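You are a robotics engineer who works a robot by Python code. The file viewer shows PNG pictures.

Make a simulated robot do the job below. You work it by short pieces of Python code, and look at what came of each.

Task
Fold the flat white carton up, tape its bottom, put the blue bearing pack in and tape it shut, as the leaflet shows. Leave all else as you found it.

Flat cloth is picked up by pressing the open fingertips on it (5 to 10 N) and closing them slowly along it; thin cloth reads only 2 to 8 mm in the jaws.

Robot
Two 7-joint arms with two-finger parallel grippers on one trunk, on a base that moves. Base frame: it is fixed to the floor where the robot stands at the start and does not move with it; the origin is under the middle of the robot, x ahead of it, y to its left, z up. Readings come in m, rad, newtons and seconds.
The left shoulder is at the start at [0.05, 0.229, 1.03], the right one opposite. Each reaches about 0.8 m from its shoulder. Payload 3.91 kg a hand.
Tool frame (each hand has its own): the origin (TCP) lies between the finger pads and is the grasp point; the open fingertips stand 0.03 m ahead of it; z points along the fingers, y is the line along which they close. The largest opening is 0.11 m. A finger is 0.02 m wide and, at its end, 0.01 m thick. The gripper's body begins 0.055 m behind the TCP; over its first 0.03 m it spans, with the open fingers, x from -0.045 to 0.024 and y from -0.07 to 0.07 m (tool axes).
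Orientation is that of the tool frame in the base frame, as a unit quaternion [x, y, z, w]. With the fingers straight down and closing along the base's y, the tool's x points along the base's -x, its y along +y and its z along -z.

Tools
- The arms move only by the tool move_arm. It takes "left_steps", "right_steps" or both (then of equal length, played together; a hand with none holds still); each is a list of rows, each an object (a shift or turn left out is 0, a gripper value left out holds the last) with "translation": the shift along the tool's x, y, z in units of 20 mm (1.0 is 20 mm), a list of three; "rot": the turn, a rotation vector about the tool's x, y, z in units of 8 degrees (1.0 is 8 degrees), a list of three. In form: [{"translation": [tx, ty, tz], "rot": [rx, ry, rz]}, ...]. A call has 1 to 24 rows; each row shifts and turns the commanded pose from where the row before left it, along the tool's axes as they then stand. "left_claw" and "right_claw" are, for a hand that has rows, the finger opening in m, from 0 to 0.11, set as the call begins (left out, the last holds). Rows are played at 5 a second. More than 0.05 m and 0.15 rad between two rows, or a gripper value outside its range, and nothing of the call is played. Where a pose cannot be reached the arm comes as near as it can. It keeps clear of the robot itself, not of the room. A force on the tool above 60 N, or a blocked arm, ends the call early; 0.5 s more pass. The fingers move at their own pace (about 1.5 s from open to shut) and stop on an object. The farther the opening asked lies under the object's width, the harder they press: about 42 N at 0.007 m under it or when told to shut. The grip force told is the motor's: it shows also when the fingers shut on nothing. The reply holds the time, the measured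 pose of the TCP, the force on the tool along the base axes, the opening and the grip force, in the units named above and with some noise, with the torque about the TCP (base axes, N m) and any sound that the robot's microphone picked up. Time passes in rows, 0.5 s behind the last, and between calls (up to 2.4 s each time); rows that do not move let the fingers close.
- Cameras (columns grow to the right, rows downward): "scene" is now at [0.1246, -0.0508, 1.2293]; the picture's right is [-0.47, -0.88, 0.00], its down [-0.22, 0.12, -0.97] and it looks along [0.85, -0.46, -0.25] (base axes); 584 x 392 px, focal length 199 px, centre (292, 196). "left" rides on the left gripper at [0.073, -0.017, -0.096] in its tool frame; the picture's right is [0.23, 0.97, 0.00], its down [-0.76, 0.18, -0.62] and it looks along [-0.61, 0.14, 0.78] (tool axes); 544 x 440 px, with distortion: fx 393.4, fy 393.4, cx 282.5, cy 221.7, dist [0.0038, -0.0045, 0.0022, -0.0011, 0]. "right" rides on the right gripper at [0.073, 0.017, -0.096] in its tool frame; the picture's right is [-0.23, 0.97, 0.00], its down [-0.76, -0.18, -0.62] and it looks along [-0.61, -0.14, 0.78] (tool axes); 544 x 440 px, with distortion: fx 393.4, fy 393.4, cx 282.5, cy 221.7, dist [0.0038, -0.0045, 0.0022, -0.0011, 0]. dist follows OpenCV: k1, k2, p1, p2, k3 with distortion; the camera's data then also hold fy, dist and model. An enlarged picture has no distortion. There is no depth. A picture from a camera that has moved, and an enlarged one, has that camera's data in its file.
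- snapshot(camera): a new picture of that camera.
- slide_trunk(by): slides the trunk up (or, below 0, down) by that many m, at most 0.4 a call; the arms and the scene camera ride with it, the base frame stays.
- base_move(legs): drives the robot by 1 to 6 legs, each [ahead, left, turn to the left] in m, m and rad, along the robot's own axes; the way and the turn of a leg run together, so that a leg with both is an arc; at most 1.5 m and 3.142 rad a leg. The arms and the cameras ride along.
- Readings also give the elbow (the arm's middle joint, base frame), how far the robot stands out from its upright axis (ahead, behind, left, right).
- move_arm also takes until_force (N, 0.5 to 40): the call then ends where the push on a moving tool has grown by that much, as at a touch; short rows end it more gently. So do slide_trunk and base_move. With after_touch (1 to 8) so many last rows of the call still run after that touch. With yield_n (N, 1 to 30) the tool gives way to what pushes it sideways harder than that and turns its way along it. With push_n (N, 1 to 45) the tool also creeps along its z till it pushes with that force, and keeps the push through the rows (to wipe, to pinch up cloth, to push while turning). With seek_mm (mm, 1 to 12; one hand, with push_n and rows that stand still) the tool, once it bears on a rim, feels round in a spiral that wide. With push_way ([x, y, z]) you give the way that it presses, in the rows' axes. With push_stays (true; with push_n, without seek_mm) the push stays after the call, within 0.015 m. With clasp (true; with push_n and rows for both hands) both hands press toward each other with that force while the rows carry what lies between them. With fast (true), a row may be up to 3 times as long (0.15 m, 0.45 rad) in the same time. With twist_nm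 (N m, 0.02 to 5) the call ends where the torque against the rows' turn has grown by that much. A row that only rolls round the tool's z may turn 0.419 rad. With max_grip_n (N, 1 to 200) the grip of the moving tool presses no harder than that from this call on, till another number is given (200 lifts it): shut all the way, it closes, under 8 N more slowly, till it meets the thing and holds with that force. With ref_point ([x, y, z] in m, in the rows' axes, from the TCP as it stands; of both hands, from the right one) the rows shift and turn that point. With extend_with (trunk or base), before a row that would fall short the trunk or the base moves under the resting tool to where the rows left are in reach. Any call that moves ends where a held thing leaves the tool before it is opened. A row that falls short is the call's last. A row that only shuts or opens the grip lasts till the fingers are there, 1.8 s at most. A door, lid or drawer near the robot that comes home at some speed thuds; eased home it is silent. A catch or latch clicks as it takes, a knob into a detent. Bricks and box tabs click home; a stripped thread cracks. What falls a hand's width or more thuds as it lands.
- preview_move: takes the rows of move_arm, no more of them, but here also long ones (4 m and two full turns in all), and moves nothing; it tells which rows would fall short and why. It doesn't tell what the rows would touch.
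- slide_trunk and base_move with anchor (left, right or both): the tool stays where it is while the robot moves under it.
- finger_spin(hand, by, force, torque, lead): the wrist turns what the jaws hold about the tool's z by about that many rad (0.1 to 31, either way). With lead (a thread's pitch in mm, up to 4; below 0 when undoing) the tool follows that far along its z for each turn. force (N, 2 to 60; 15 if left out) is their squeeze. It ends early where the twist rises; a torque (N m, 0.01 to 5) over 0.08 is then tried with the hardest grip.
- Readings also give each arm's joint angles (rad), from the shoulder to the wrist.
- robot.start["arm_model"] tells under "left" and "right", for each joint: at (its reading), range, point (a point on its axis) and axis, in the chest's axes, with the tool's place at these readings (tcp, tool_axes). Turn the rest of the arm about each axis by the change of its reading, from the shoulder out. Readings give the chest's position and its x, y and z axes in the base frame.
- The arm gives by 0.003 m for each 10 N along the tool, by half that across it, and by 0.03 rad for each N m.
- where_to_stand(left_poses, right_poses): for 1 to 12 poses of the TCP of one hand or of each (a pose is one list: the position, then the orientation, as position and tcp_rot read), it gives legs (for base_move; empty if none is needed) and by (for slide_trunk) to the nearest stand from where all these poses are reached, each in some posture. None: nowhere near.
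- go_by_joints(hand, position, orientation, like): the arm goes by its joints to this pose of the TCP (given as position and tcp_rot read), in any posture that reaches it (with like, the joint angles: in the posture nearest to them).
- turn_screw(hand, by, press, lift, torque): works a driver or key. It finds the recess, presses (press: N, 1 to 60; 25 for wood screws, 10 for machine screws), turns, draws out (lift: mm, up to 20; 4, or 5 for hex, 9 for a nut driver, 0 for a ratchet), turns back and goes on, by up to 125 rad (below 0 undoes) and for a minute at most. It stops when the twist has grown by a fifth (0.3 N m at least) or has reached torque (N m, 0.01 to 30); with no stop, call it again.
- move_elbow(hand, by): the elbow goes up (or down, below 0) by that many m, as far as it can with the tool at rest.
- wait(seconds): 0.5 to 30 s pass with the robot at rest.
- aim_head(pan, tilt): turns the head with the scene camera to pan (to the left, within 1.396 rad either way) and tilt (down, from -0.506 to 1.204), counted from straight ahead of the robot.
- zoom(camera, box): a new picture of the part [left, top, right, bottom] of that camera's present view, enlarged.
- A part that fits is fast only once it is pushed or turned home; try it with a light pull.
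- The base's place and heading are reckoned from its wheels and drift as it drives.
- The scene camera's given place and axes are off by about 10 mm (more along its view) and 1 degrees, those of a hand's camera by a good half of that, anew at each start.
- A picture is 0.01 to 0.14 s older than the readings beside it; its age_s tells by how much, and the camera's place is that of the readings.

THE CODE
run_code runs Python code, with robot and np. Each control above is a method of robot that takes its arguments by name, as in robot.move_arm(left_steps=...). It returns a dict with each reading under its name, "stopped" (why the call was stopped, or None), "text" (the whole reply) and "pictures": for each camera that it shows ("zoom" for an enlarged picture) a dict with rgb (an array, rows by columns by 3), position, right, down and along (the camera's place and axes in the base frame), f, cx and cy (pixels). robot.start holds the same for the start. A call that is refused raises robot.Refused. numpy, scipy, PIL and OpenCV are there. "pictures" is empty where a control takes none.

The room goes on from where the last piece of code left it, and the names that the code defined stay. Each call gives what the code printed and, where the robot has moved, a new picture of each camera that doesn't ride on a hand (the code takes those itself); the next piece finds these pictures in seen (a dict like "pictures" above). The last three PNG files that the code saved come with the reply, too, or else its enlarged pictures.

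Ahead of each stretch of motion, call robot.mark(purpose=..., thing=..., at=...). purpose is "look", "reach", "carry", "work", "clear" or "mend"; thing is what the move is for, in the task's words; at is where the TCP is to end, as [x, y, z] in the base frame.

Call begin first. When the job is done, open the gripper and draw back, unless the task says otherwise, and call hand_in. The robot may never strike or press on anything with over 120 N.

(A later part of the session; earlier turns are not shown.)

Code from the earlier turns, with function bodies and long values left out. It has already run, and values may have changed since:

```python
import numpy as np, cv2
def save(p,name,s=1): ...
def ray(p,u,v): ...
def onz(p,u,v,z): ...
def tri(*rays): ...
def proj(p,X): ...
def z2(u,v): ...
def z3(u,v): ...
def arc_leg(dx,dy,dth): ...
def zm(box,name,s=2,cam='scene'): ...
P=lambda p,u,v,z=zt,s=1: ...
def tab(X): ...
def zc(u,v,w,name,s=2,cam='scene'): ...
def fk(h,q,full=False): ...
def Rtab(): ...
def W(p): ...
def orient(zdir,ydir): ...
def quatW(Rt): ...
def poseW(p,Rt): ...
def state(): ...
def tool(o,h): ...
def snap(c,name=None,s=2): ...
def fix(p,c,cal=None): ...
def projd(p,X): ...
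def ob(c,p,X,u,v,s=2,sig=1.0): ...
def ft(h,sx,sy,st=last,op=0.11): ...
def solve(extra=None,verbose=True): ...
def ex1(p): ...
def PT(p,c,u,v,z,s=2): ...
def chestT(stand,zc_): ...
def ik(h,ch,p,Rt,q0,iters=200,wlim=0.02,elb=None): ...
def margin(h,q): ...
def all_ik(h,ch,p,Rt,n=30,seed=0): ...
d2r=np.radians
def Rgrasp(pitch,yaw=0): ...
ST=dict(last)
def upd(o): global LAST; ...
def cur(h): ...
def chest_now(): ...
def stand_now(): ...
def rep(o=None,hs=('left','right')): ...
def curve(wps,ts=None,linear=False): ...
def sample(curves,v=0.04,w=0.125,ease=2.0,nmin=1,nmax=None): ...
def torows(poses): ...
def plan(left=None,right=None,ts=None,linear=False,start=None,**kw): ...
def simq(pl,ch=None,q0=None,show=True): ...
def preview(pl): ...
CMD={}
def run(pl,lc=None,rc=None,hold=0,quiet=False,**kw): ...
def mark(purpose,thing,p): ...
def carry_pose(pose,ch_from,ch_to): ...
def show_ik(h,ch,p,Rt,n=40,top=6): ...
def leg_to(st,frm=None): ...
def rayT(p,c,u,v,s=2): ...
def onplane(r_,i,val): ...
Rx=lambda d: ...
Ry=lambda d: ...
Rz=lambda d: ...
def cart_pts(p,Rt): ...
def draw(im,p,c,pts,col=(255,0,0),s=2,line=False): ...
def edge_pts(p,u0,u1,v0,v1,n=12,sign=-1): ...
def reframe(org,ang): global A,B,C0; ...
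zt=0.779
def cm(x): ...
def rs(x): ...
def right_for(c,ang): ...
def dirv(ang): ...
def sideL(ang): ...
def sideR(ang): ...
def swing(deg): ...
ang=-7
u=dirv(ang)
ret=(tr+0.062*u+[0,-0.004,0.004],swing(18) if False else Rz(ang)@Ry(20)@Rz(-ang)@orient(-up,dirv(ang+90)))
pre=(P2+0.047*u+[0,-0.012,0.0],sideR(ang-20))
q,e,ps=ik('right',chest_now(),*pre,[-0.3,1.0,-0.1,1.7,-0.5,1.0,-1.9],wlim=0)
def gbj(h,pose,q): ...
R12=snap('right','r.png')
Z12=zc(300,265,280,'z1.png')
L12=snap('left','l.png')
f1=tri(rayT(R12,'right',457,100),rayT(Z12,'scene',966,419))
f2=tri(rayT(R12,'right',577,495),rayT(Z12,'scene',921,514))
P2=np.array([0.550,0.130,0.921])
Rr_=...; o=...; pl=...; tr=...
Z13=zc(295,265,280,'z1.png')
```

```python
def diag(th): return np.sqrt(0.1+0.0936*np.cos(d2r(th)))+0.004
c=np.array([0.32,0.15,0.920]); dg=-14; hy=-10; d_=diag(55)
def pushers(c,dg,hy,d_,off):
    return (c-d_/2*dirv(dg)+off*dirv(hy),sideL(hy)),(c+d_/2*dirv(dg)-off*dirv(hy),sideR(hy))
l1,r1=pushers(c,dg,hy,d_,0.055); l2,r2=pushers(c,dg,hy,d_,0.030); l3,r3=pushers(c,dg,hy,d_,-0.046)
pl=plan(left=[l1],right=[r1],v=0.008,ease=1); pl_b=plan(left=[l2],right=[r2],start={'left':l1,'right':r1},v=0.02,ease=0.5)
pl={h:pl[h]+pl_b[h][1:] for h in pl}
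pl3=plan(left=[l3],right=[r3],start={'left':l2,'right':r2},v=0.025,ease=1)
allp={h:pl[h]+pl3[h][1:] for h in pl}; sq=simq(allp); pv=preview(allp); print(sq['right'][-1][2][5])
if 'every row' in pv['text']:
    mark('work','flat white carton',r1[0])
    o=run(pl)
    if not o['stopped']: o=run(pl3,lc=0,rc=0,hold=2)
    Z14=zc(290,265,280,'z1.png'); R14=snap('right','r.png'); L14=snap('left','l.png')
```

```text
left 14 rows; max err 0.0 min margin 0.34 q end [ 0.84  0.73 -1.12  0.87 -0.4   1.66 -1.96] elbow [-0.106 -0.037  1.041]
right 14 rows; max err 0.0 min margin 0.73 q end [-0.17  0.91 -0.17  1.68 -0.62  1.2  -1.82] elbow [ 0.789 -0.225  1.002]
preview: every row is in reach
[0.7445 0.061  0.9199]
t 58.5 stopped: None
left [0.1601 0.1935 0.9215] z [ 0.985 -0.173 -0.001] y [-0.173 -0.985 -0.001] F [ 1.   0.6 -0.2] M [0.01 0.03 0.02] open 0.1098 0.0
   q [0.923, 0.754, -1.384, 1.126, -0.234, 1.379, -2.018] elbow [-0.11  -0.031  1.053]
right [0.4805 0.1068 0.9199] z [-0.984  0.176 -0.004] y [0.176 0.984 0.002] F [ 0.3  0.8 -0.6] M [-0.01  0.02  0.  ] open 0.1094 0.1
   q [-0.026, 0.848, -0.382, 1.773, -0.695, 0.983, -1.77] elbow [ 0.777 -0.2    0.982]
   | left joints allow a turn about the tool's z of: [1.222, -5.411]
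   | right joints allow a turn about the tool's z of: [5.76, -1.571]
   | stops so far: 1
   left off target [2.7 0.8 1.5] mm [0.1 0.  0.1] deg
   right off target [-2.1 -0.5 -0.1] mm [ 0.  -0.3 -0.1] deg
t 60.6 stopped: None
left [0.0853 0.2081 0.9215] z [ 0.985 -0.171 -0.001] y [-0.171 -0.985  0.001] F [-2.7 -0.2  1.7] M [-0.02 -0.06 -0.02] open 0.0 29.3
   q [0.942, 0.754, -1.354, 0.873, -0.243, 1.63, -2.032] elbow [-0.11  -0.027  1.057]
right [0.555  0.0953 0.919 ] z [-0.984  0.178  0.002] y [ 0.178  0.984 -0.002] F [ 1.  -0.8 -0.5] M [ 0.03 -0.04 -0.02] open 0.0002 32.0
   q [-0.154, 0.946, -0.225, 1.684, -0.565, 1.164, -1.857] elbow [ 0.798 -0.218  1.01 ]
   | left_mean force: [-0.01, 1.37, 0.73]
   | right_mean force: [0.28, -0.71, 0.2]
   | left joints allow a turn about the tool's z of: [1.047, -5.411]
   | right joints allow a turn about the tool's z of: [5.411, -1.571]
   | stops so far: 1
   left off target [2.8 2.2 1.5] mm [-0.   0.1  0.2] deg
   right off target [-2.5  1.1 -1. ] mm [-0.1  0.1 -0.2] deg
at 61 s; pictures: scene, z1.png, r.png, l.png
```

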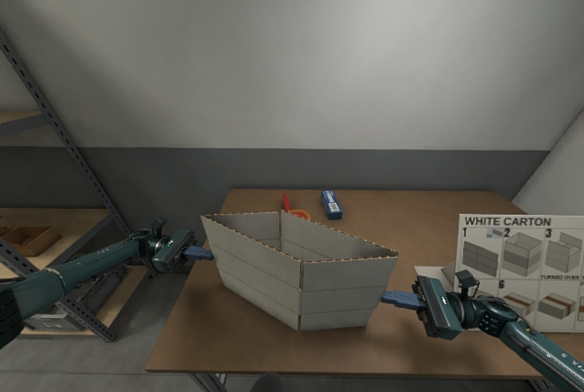

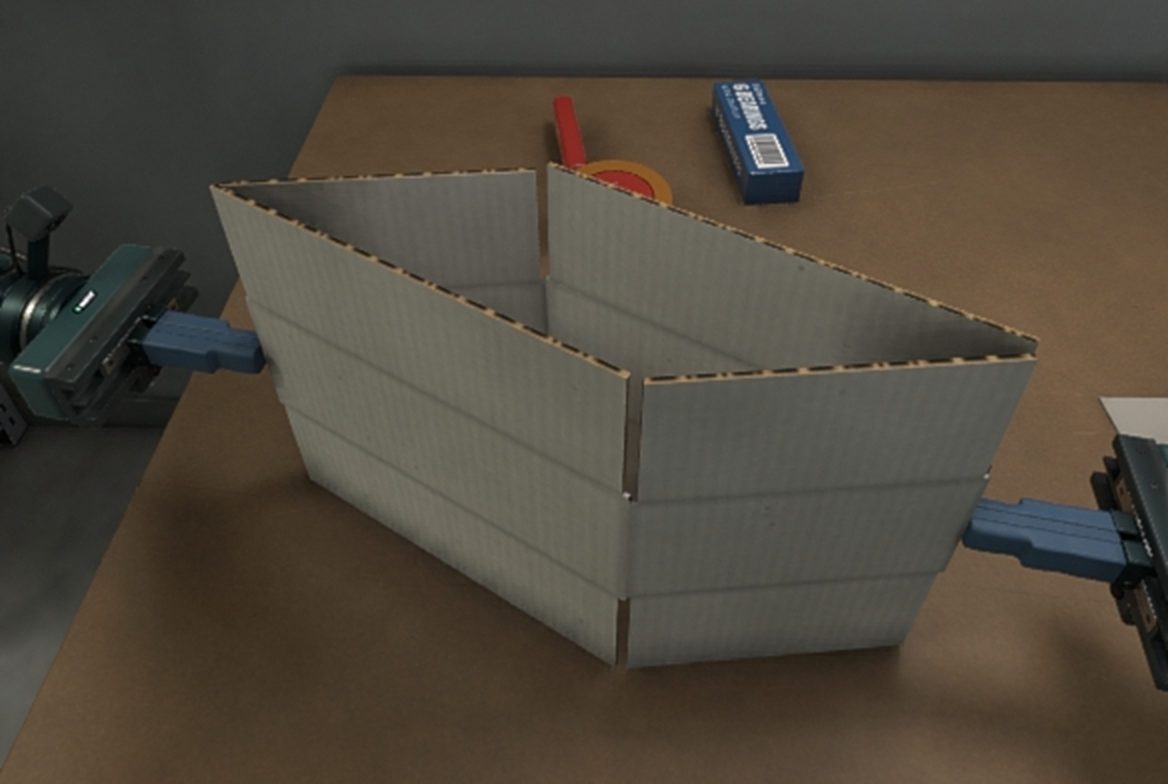

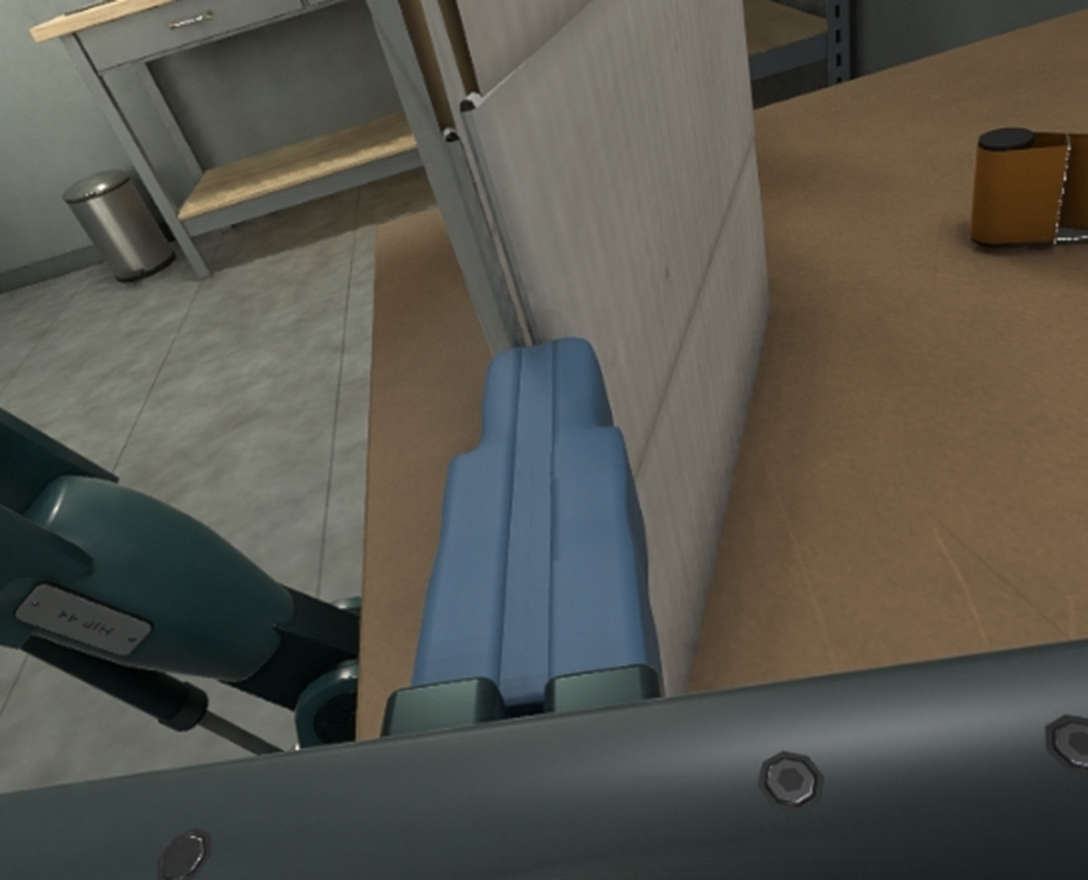

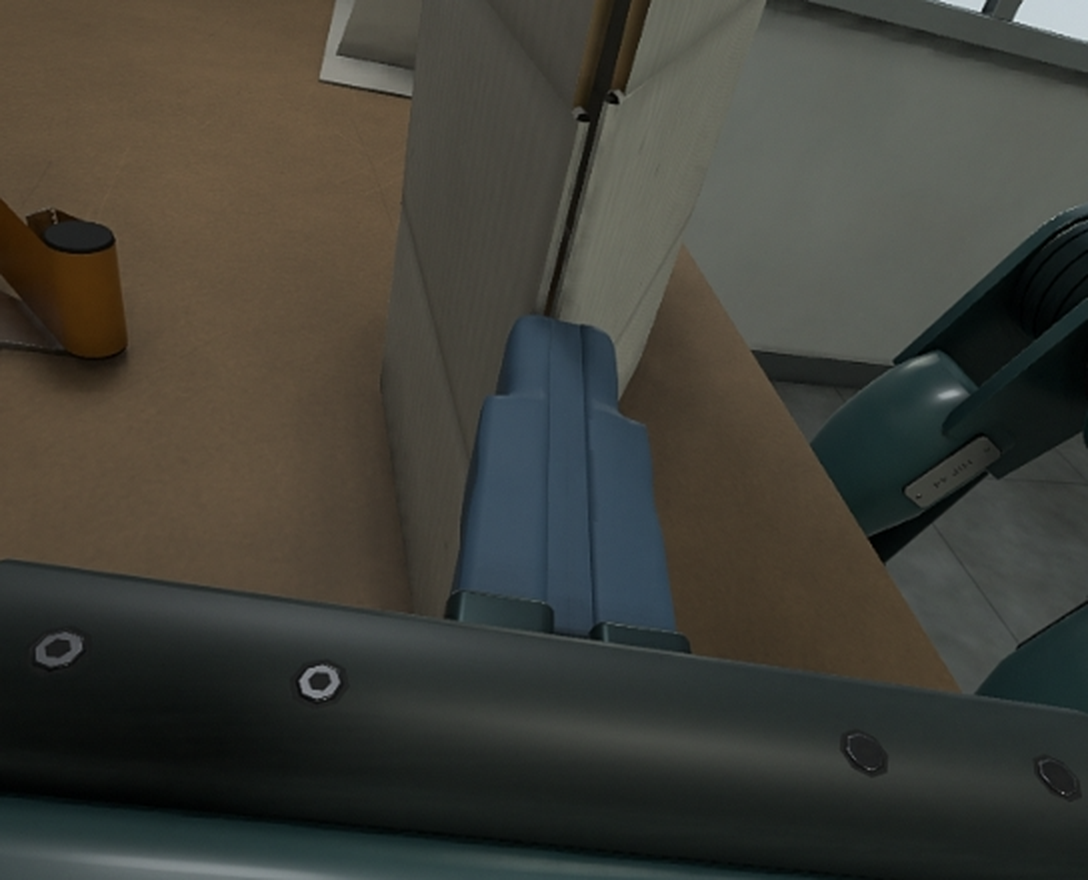

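```python
def quad(Z,uvs,z):
    Q=np.array([PT(Z,'scene',*uv,z) for uv in uvs]); p0,p3,p2,p1=Q
    aL=[np.degrees(np.arctan2(*(v[1::-1]))) for v in(p3-p0,p2-p1)]; aS=[np.degrees(np.arctan2(*(v[1::-1]))) for v in(p1-p0,p2-p3)]
    print(Q.round(4),'long',np.round(aL,1),'short',np.round(aS,1),'theta',round(np.mean(aS)-np.mean(aL),1),'len',[round(np.linalg.norm(v),4) for v in(p3-p0,p2-p1,p1-p0,p2-p3)],'diag',np.linalg.norm(p2-p0).round(4),'c',Q.mean(0)); return Q
quad(Z13,[(174,211),(659,335),(1029,291),(519,178)],zt+0.28)
quad(Z14,[(208,184),(635,378),(1041,350),(542,165)],zt+0.28)
for h,p_,uvs in(('left',L14,((613,98),(582,116))),('right',R14,((469,103),(451,133)))):
    t,Rt=cur(h); print(h,[(Rt.T@(onplane((Rt@np.zeros(3)+rayT(p_,h,*uv)[0],rayT(p_,h,*uv)[1]),2,0.970)-t)).round(4) for uv in uvs])
```

```text
[[0.1166 0.1865 1.059 ]
 [0.3658 0.1077 1.059 ]
 [0.5437 0.1359 1.059 ]
 [0.2966 0.2159 1.059 ]] long [-17.6 -17.9] short [9.3 9. ] theta 26.9 len [np.float64(0.2613), np.float64(0.2597), np.float64(0.1824), np.float64(0.1802)] diag 0.4301 c [0.3307 0.1615 1.059 ]
[[0.1149 0.2084 1.059 ]
 [0.3448 0.0846 1.059 ]
 [0.5245 0.1013 1.059 ]
 [0.297  0.2274 1.059 ]] long [-28.3 -29. ] short [6.  5.3] theta 34.3 len [np.float64(0.2611), np.float64(0.2601), np.float64(0.1831), np.float64(0.1805)] diag 0.4234 c [0.3203 0.1555 1.059 ]
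left [array([ 0.0485, -0.0012,  0.0361]), array([ 0.0485, -0.0068,  0.022 ])]
right [array([ 0.0509, -0.0027,  0.0438]), array([ 0.0509, -0.0041,  0.0288])]
at 61 s; pictures: none, as the robot has not moved
```

```python
tl,Rl=cur('left'); tr,Rr_=cur('right')
tipL=tl+0.03*Rl[:,2]; tipR=tr+0.03*Rr_[:,2]; c0=(tipL+tipR)/2; d0=np.linalg.norm(tipR-tipL); dg0=np.degrees(np.arctan2(*(tipR-tipL)[1::-1])); print(c0,d0,dg0)
c1=np.array([0.335,0.153,c0[2]])
def sq_wp(f,d_,dg,hy): return pushers(c0+(c1-c0)*f,dg,hy,d_,-0.03)
d1=diag(115)+0.002
wp=[sq_wp(0.3,d0-0.03,-16,-10.5),sq_wp(0.7,d0-0.10,-23,-12.5),sq_wp(1,d1,-31,-15)]
pl=plan(left=[w[0] for w in wp],right=[w[1] for w in wp],ts=[0,3,7,11],v=0.009,ease=1.5)
wp2=sq_wp(1,diag(80)+0.012,-31,-15)
plb=plan(left=[wp2[0]],right=[wp2[1]],start={h:pl[h][-1] for h in pl},v=0.012,ease=1)
allp={h:pl[h]+plb[h][1:] for h in pl}; simq(allp); pv=preview(allp)
if 'every row' in pv['text']:
    mark('work','flat white carton',pl['right'][-1][0])
    o=run(pl,hold=2)
    Z15=zc(295,265,280,'z1.png')
```

```text
[0.3202 0.1518 0.9203] 0.4231550588627116 -14.006170028654676
left 21 rows; max err 0.0 min margin 0.22 q end [ 1.    0.4  -1.2   0.46 -0.45  1.79 -1.99] elbow [-0.017  0.029  1.045]
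right 21 rows; max err 0.0 min margin 0.6 q end [-0.41  0.81 -0.05  1.91 -0.73  1.03 -1.8 ] elbow [ 0.773 -0.279  0.992]
preview: every row is in reach
t 64.9 stopped: None
left [0.1996 0.2236 0.92  ] z [ 0.966 -0.26   0.   ] y [-0.26  -0.966  0.   ] F [-1.2 -0.3 -0.6] M [0.02 0.02 0.  ] open 0.0 29.1
   q [0.988, 0.532, -1.389, 0.853, -0.281, 1.513, -1.99] elbow [-0.052  0.01   1.043]
right [0.4723 0.0796 0.9195] z [-0.967  0.254 -0.002] y [ 0.254  0.967 -0.002] F [ 1.2 -0.7 -1.3] M [ 0.02  0.01 -0.01] open 0.0002 32.9
   q [-0.195, 0.874, -0.326, 1.915, -0.677, 0.838, -1.822] elbow [ 0.781 -0.232  0.992]
   | left_mean force: [-0.14, 0.97, -0.63]
   | right_mean force: [-0.06, -0.93, -0.85]
   | left joints allow a turn about the tool's z of: [1.047, -5.411]
   | right joints allow a turn about the tool's z of: [5.76, -1.571]
   | stops so far: 1
   left off target [ 1.5 -2.  -0.3] mm [ 0.   0.  -0.1] deg
   right off target [ 0.4 -0.7 -0.8] mm [-0.1 -0.1  0.3] deg
at 65 s; pictures: scene, z1.png
```

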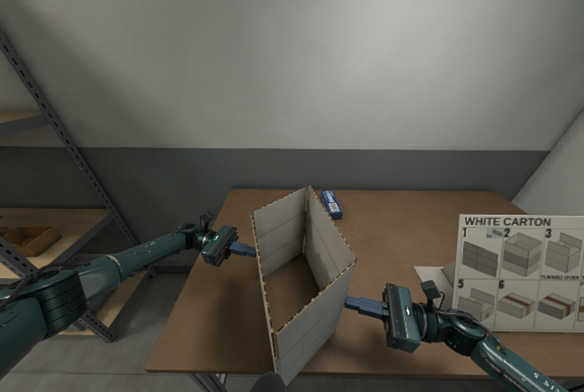

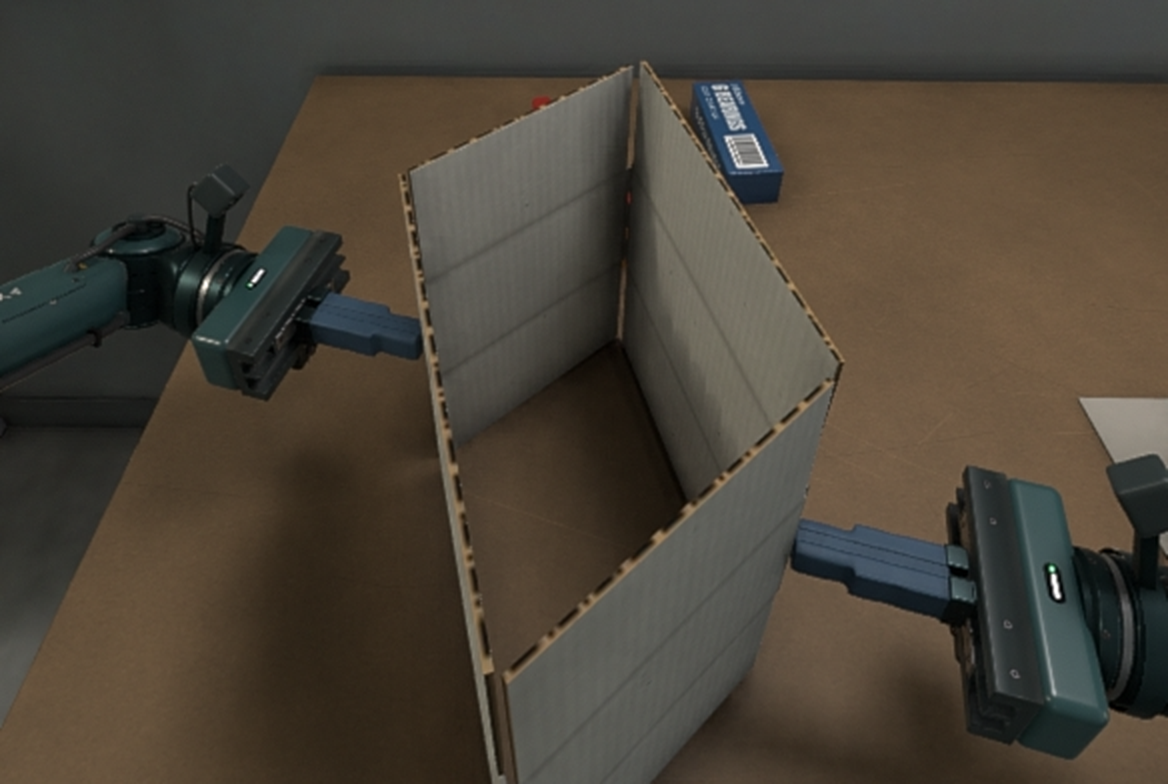

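```python
quad(Z15,[(404,172),(494,685),(842,370),(639,60)],zt+0.28)
wp2=sq_wp(1,diag(84)+0.008,-31,-15)
plb=plan(left=[wp2[0]],right=[wp2[1]],v=0.010,ease=1)
mark('work','flat white carton',wp2[1][0])
o=run(plb,hold=3)
Z16=zc(295,265,280,'z1.png'); R16=snap('right','r.png')
```

```text
[[ 0.2318  0.2211  1.059 ]
 [ 0.3034 -0.0295  1.059 ]
 [ 0.4433  0.0904  1.059 ]
 [ 0.3707  0.3421  1.059 ]] long [-74.1 -73.9] short [41.1 40.6] theta 114.8 len [np.float64(0.2606), np.float64(0.262), np.float64(0.1842), np.float64(0.1843)] diag 0.2487 c [0.3373 0.156  1.059 ]
t 66.8 stopped: None
left [0.1608 0.2478 0.9205] z [ 0.965 -0.262  0.002] y [-0.262 -0.965  0.   ] F [ 0.8 -0.2 -0.8] M [-0.02  0.02 -0.03] open 0.0 29.3
   q [1.033, 0.44, -1.377, 0.534, -0.293, 1.737, -2.016] elbow [-0.029  0.03   1.053]
right [0.5114 0.0555 0.9222] z [-0.968  0.25  -0.002] y [ 0.25   0.968 -0.002] F [-0.3 -0.2  0.3] M [0.04 0.01 0.02] open 0.0002 32.9
   q [-0.361, 0.937, -0.178, 1.923, -0.59, 0.927, -1.899] elbow [ 0.795 -0.261  1.018]
   | left_mean force: [-0.09, 0.27, 0.12]
   | right_mean force: [-0.53, -0.46, -0.09]
   | left joints allow a turn about the tool's z of: [1.047, -5.236]
   | right joints allow a turn about the tool's z of: [5.585, -1.571]
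   | stops so far: 1
   left off target [ 1.9 -1.4  0.2] mm [-0.  -0.1 -0.2] deg
   right off target [ 0.3 -1.4  1.9] mm [-0.1 -0.1  0.5] deg
at 67 s; pictures: scene, z1.png, r.png
```

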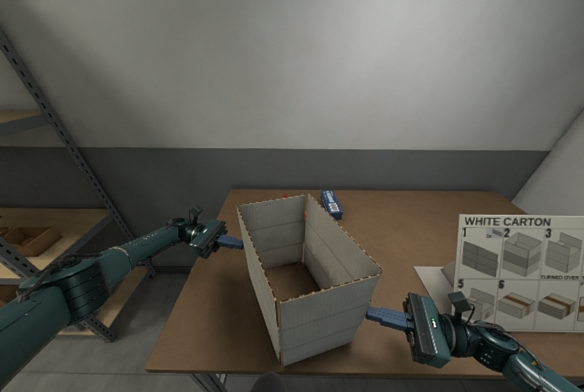

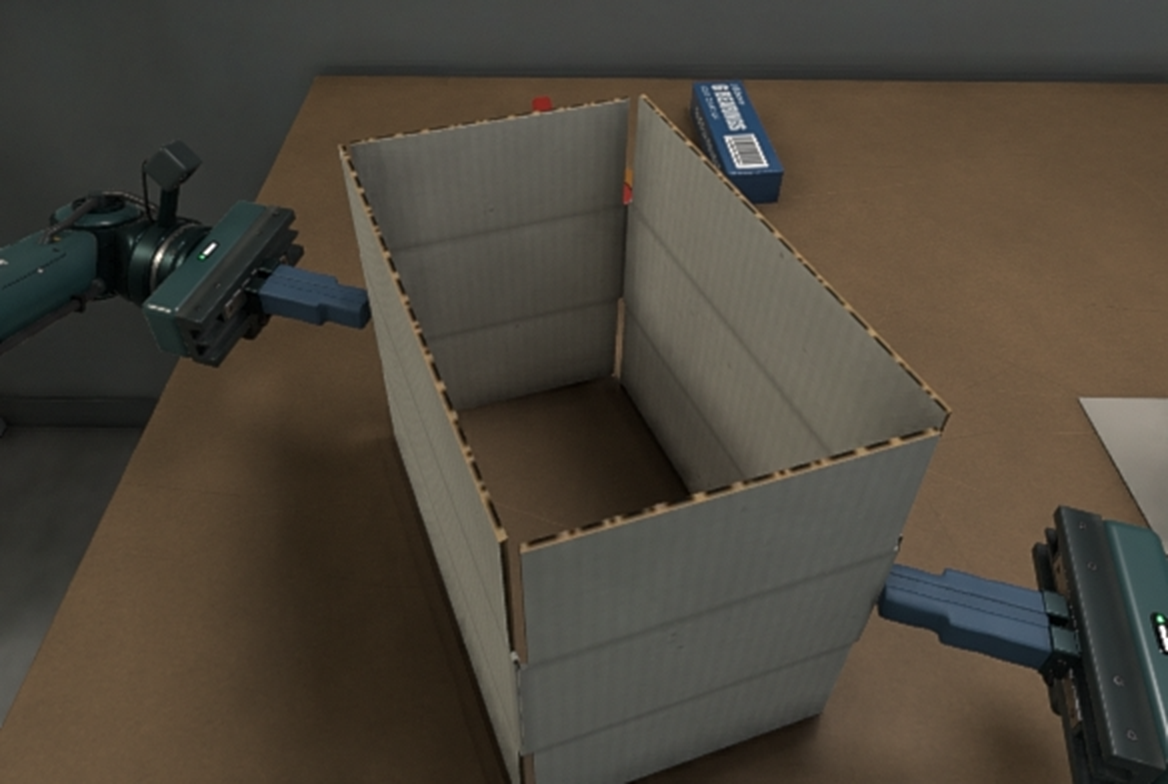

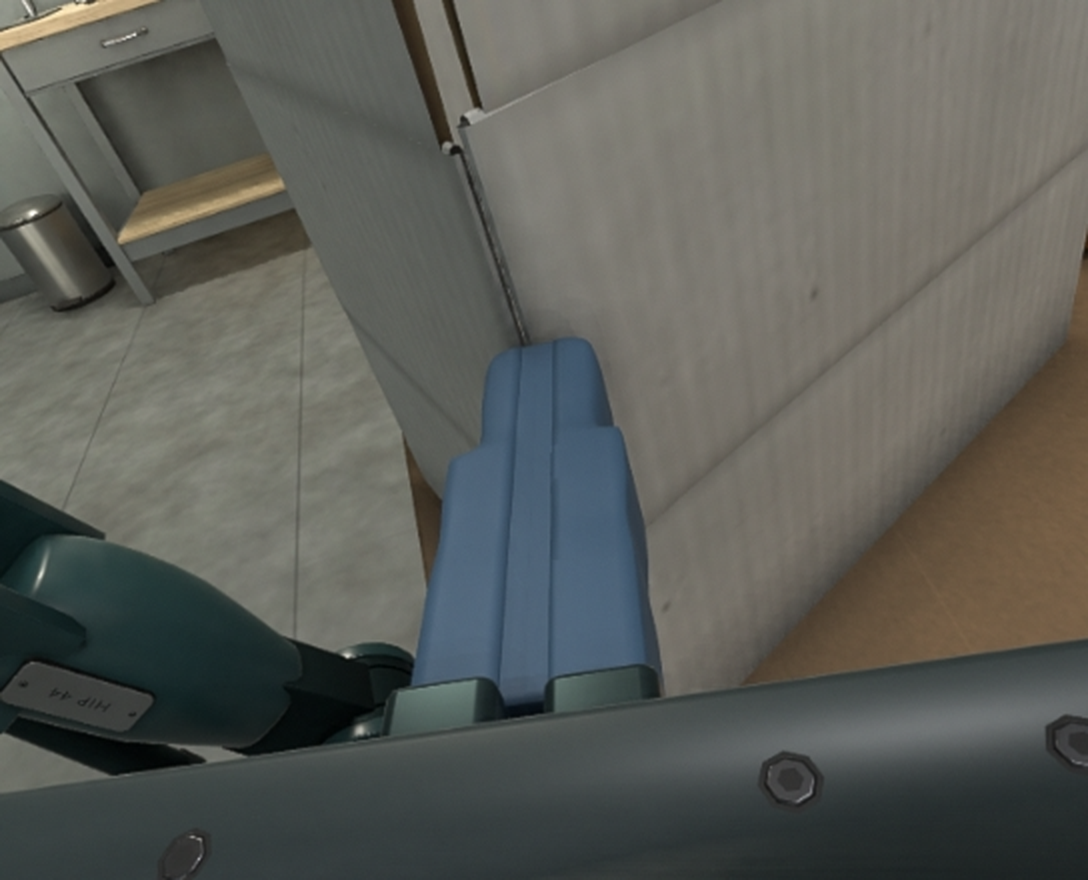

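```python
Q=quad(Z16,[(342,146),(507,550),(950,424),(637,95)],zt+0.28)
tl,Rl=cur('left'); tr,Rr_=cur('right'); print(tl+0.03*Rl[:,2],tr+0.03*Rr_[:,2])
Za=zc(367,313,50,'z1.png',s=1.5); Zb_=zc(243,243,50,'z2.png',s=1.5); L16=snap('left','l.png',1.5)
```

```text
[[0.1916 0.2443 1.059 ]
 [0.3045 0.0122 1.059 ]
 [0.4805 0.0645 1.059 ]
 [0.367  0.2998 1.059 ]] long [-64.1 -64.3] short [17.6 16.5] theta 81.2 len [np.float64(0.2581), np.float64(0.2612), np.float64(0.1839), np.float64(0.1835)] diag 0.3402 c [0.3359 0.1552 1.059 ]
[0.1897 0.24   0.9206] [0.4823 0.063  0.9221]
at 67 s; pictures: z1.png, z2.png, l.png
```

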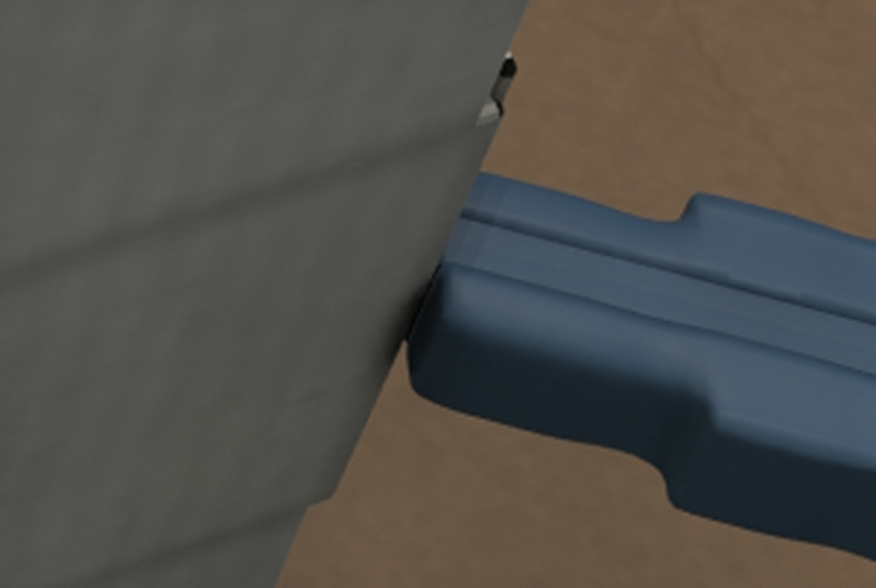

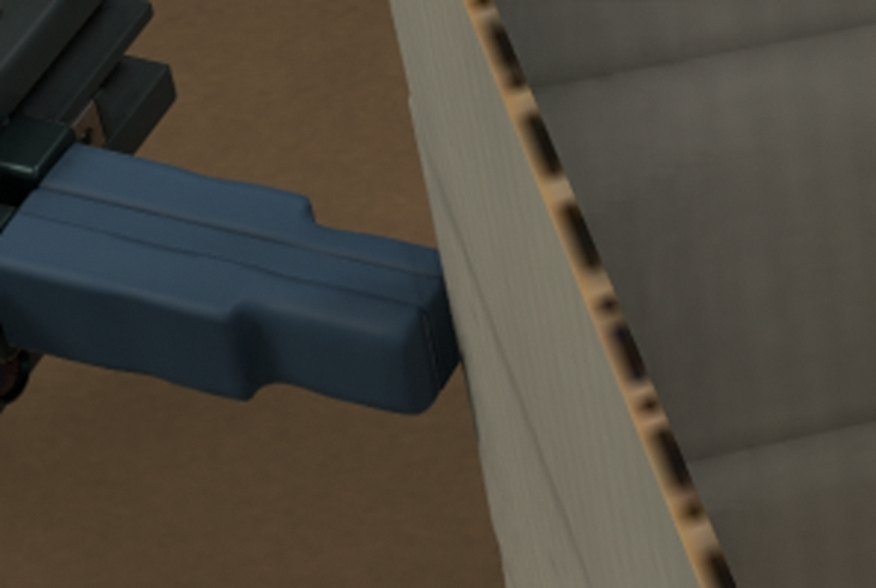

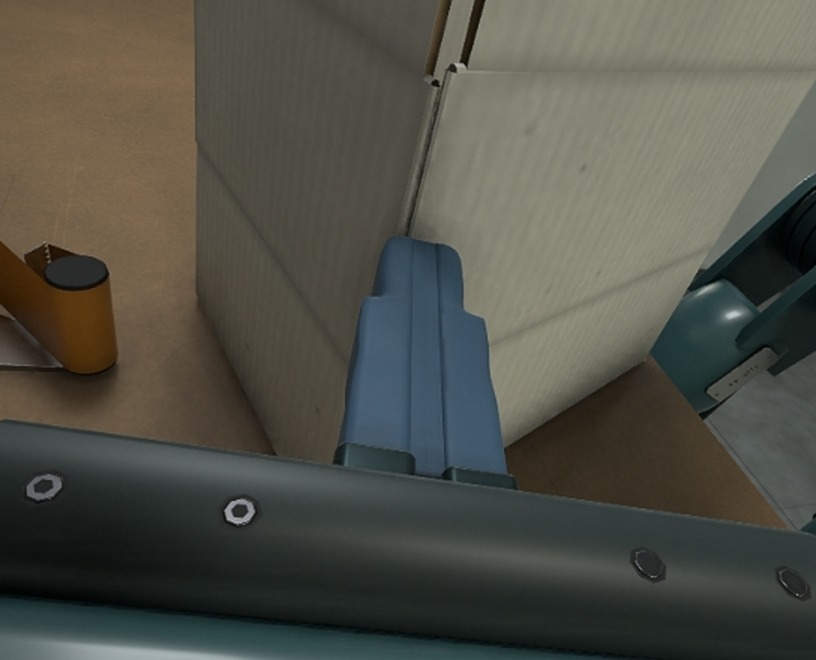

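```python
tl,Rl=cur('left'); tr,Rr_=cur('right')
zc_=0.921
def wpx(cx,cy,th,dg,hy,extra=0.002): return pushers(np.array([cx,cy,zc_]),dg,hy,diag(th)+extra,-0.03)
wp=[wpx(0.347,0.150,105,-33,-15),wpx(0.358,0.149,130,-37,-15),wpx(0.365,0.148,150,-42,-15,0.0)]
pl=plan(left=[w[0] for w in wp],right=[w[1] for w in wp],ts=[0,6,13,19],v=0.012,ease=1.5)
wpb=[wpx(0.365,0.148,125,-38,-15),wpx(0.365,0.148,92,-35,-15)]
plb=plan(left=[w[0] for w in wpb],right=[w[1] for w in wpb],start={h:pl[h][-1] for h in pl},v=0.012,ease=1.5)
allp={h:pl[h]+plb[h][1:] for h in pl}; simq(allp); pv=preview(allp)
if 'every row' in pv['text']:
    mark('work','flat white carton',pl['right'][-1][0])
    o=run(pl,hold=3)
    Z17=zc(305,265,300,'z1.png')
    if not o['stopped']:
        o=run(plb,hold=4)
        Z18=zc(305,265,280,'z2.png')
```

```text
left 22 rows; max err 0.0 min margin 0.28 q end [ 0.95  0.4  -1.15  0.66 -0.49  1.62 -1.92] elbow [-0.018  0.02   1.033]
right 22 rows; max err 0.0 min margin 0.59 q end [-0.43  0.81 -0.01  1.91 -0.73  1.05 -1.8 ] elbow [ 0.773 -0.284  0.994]
preview: every row is in reach
t 70.1 stopped: None
left [0.2599 0.2207 0.9207] z [ 0.98  -0.201 -0.002] y [-0.201 -0.98  -0.   ] F [-31.7  29.2   0.6] M [-0.25 -0.28  0.76] open 0.0 29.2
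   q [0.972, 0.51, -1.401, 1.014, -0.265, 1.276, -1.967] elbow [-0.044  0.011  1.042]
right [0.4571 0.085  0.9194] z [-0.972  0.237 -0.002] y [ 0.237  0.972 -0.   ] F [ 32.5 -27.9   1.7] M [0.04 0.11 0.68] open 0.0002 32.5
   q [-0.134, 0.84, -0.375, 1.901, -0.719, 0.827, -1.789] elbow [ 0.775 -0.223  0.984]
   | left_mean force: [14.69, 40.76, 1.16]
   | right_mean force: [-13.36, -41.2, 2.64]
   | left joints allow a turn about the tool's z of: [1.222, -5.411]
   | right joints allow a turn about the tool's z of: [6.109, -1.571]
   | stops so far: 1
   left off target [-23.5  17.5  -0.3] mm [0.  0.1 3.4] deg
   right off target [10.5 -7.9 -1.6] mm [-0.  -0.1  1.3] deg
t 72.8 stopped: None
left [0.2048 0.2488 0.9212] z [ 0.965 -0.261  0.001] y [-0.261 -0.965 -0.001] F [0.2 0.4 0. ] M [ 0.    0.01 -0.02] open 0.0 29.7
   q [1.028, 0.419, -1.388, 0.644, -0.286, 1.607, -1.991] elbow [-0.022  0.026  1.049]
right [0.522  0.049  0.9205] z [-0.962  0.272 -0.   ] y [0.272 0.962 0.004] F [ 0.   0.1 -1.4] M [ 0.   -0.02 -0.01] open 0.0002 32.5
   q [-0.426, 0.948, -0.129, 1.923, -0.559, 0.942, -1.939] elbow [ 0.802 -0.269  1.018]
   | left_mean force: [-0.13, -0.2, -0.13]
   | right_mean force: [0.07, -0.36, 0.17]
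   | left joints allow a turn about the tool's z of: [1.047, -5.236]
   | right joints allow a turn about the tool's z of: [5.585, -1.571]
   | stops so far: 1
   left off target [-1.4  2.1  0.2] mm [ 0.  -0.1 -0.1] deg
   right off target [-1.8 -0.3 -0.5] mm [ 0.2 -0.1 -0.8] deg
at 73 s; pictures: scene, z1.png, z2.png
```

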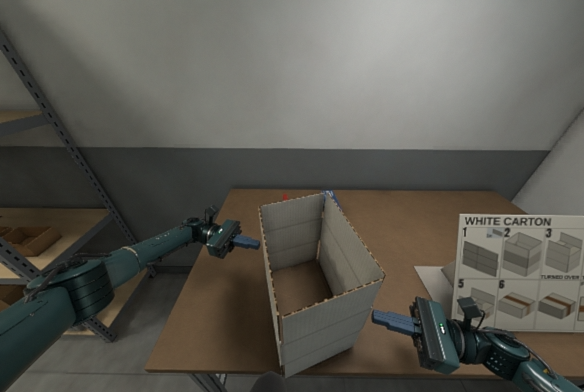

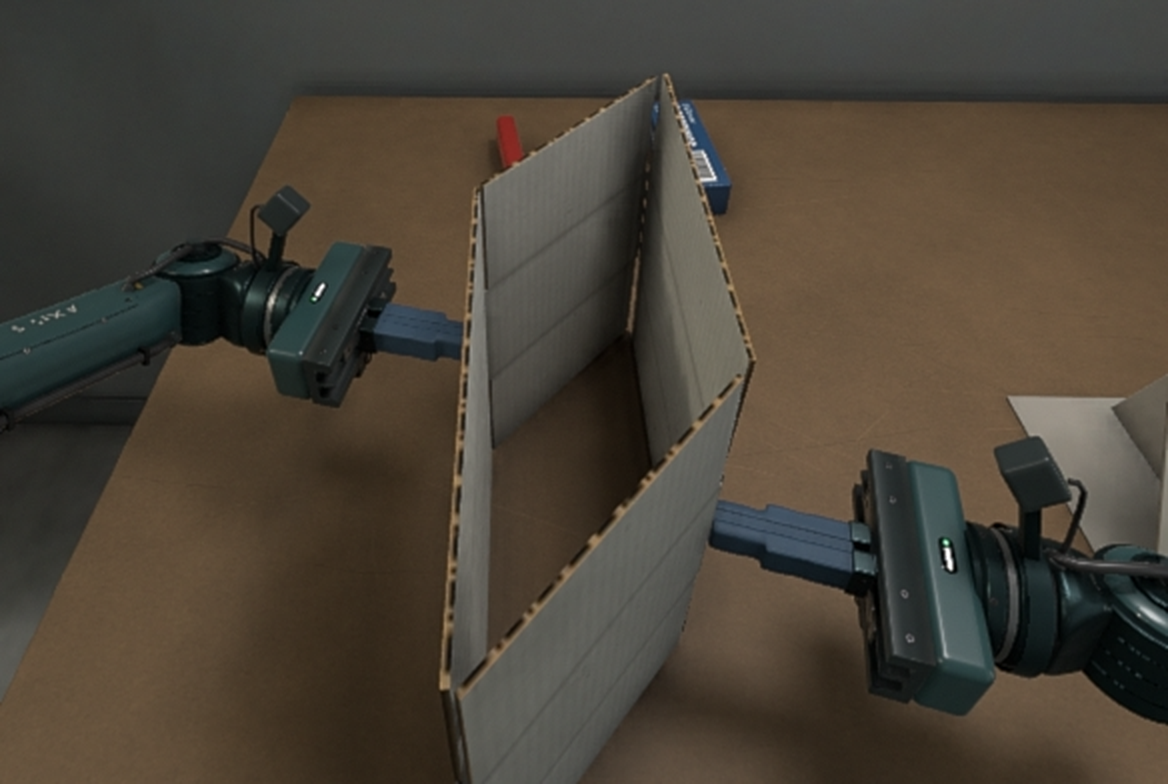

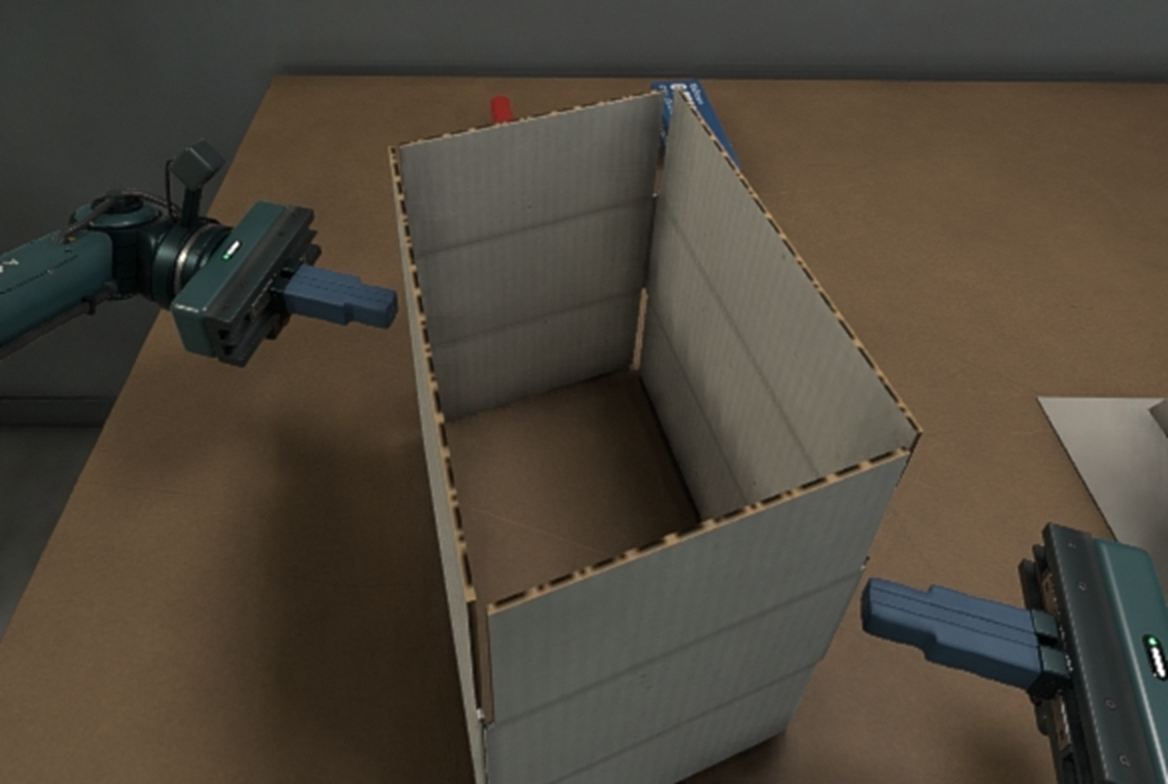

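```python
quad(Z17,[(478,184),(449,700),(751,364),(663,72)],zt+0.28)
Q=quad(Z18,[(392,146),(475,610),(919,443),(672,90)],zt+0.28)
L18=snap('left','l.png'); R18=snap('right','r.png'); STc=dict(ST)
```

```text
[[ 0.2923  0.2227  1.059 ]
 [ 0.3004 -0.04    1.059 ]
 [ 0.4276  0.0932  1.059 ]
 [ 0.4206  0.3548  1.059 ]] long [-88.2 -88.5] short [45.9 46.3] theta 134.4 len [np.float64(0.2628), np.float64(0.2617), np.float64(0.1841), np.float64(0.1842)] diag 0.1873 c [0.3602 0.1577 1.059 ]
[[ 0.2452  0.2438  1.059 ]
 [ 0.3091 -0.008   1.059 ]
 [ 0.481   0.0554  1.059 ]
 [ 0.4163  0.3048  1.059 ]] long [-75.8 -75.5] short [19.6 20.2] theta 95.5 len [np.float64(0.2598), np.float64(0.2577), np.float64(0.1816), np.float64(0.1831)] diag 0.3018 c [0.3629 0.149  1.059 ]
at 73 s; pictures: l.png, r.png
```

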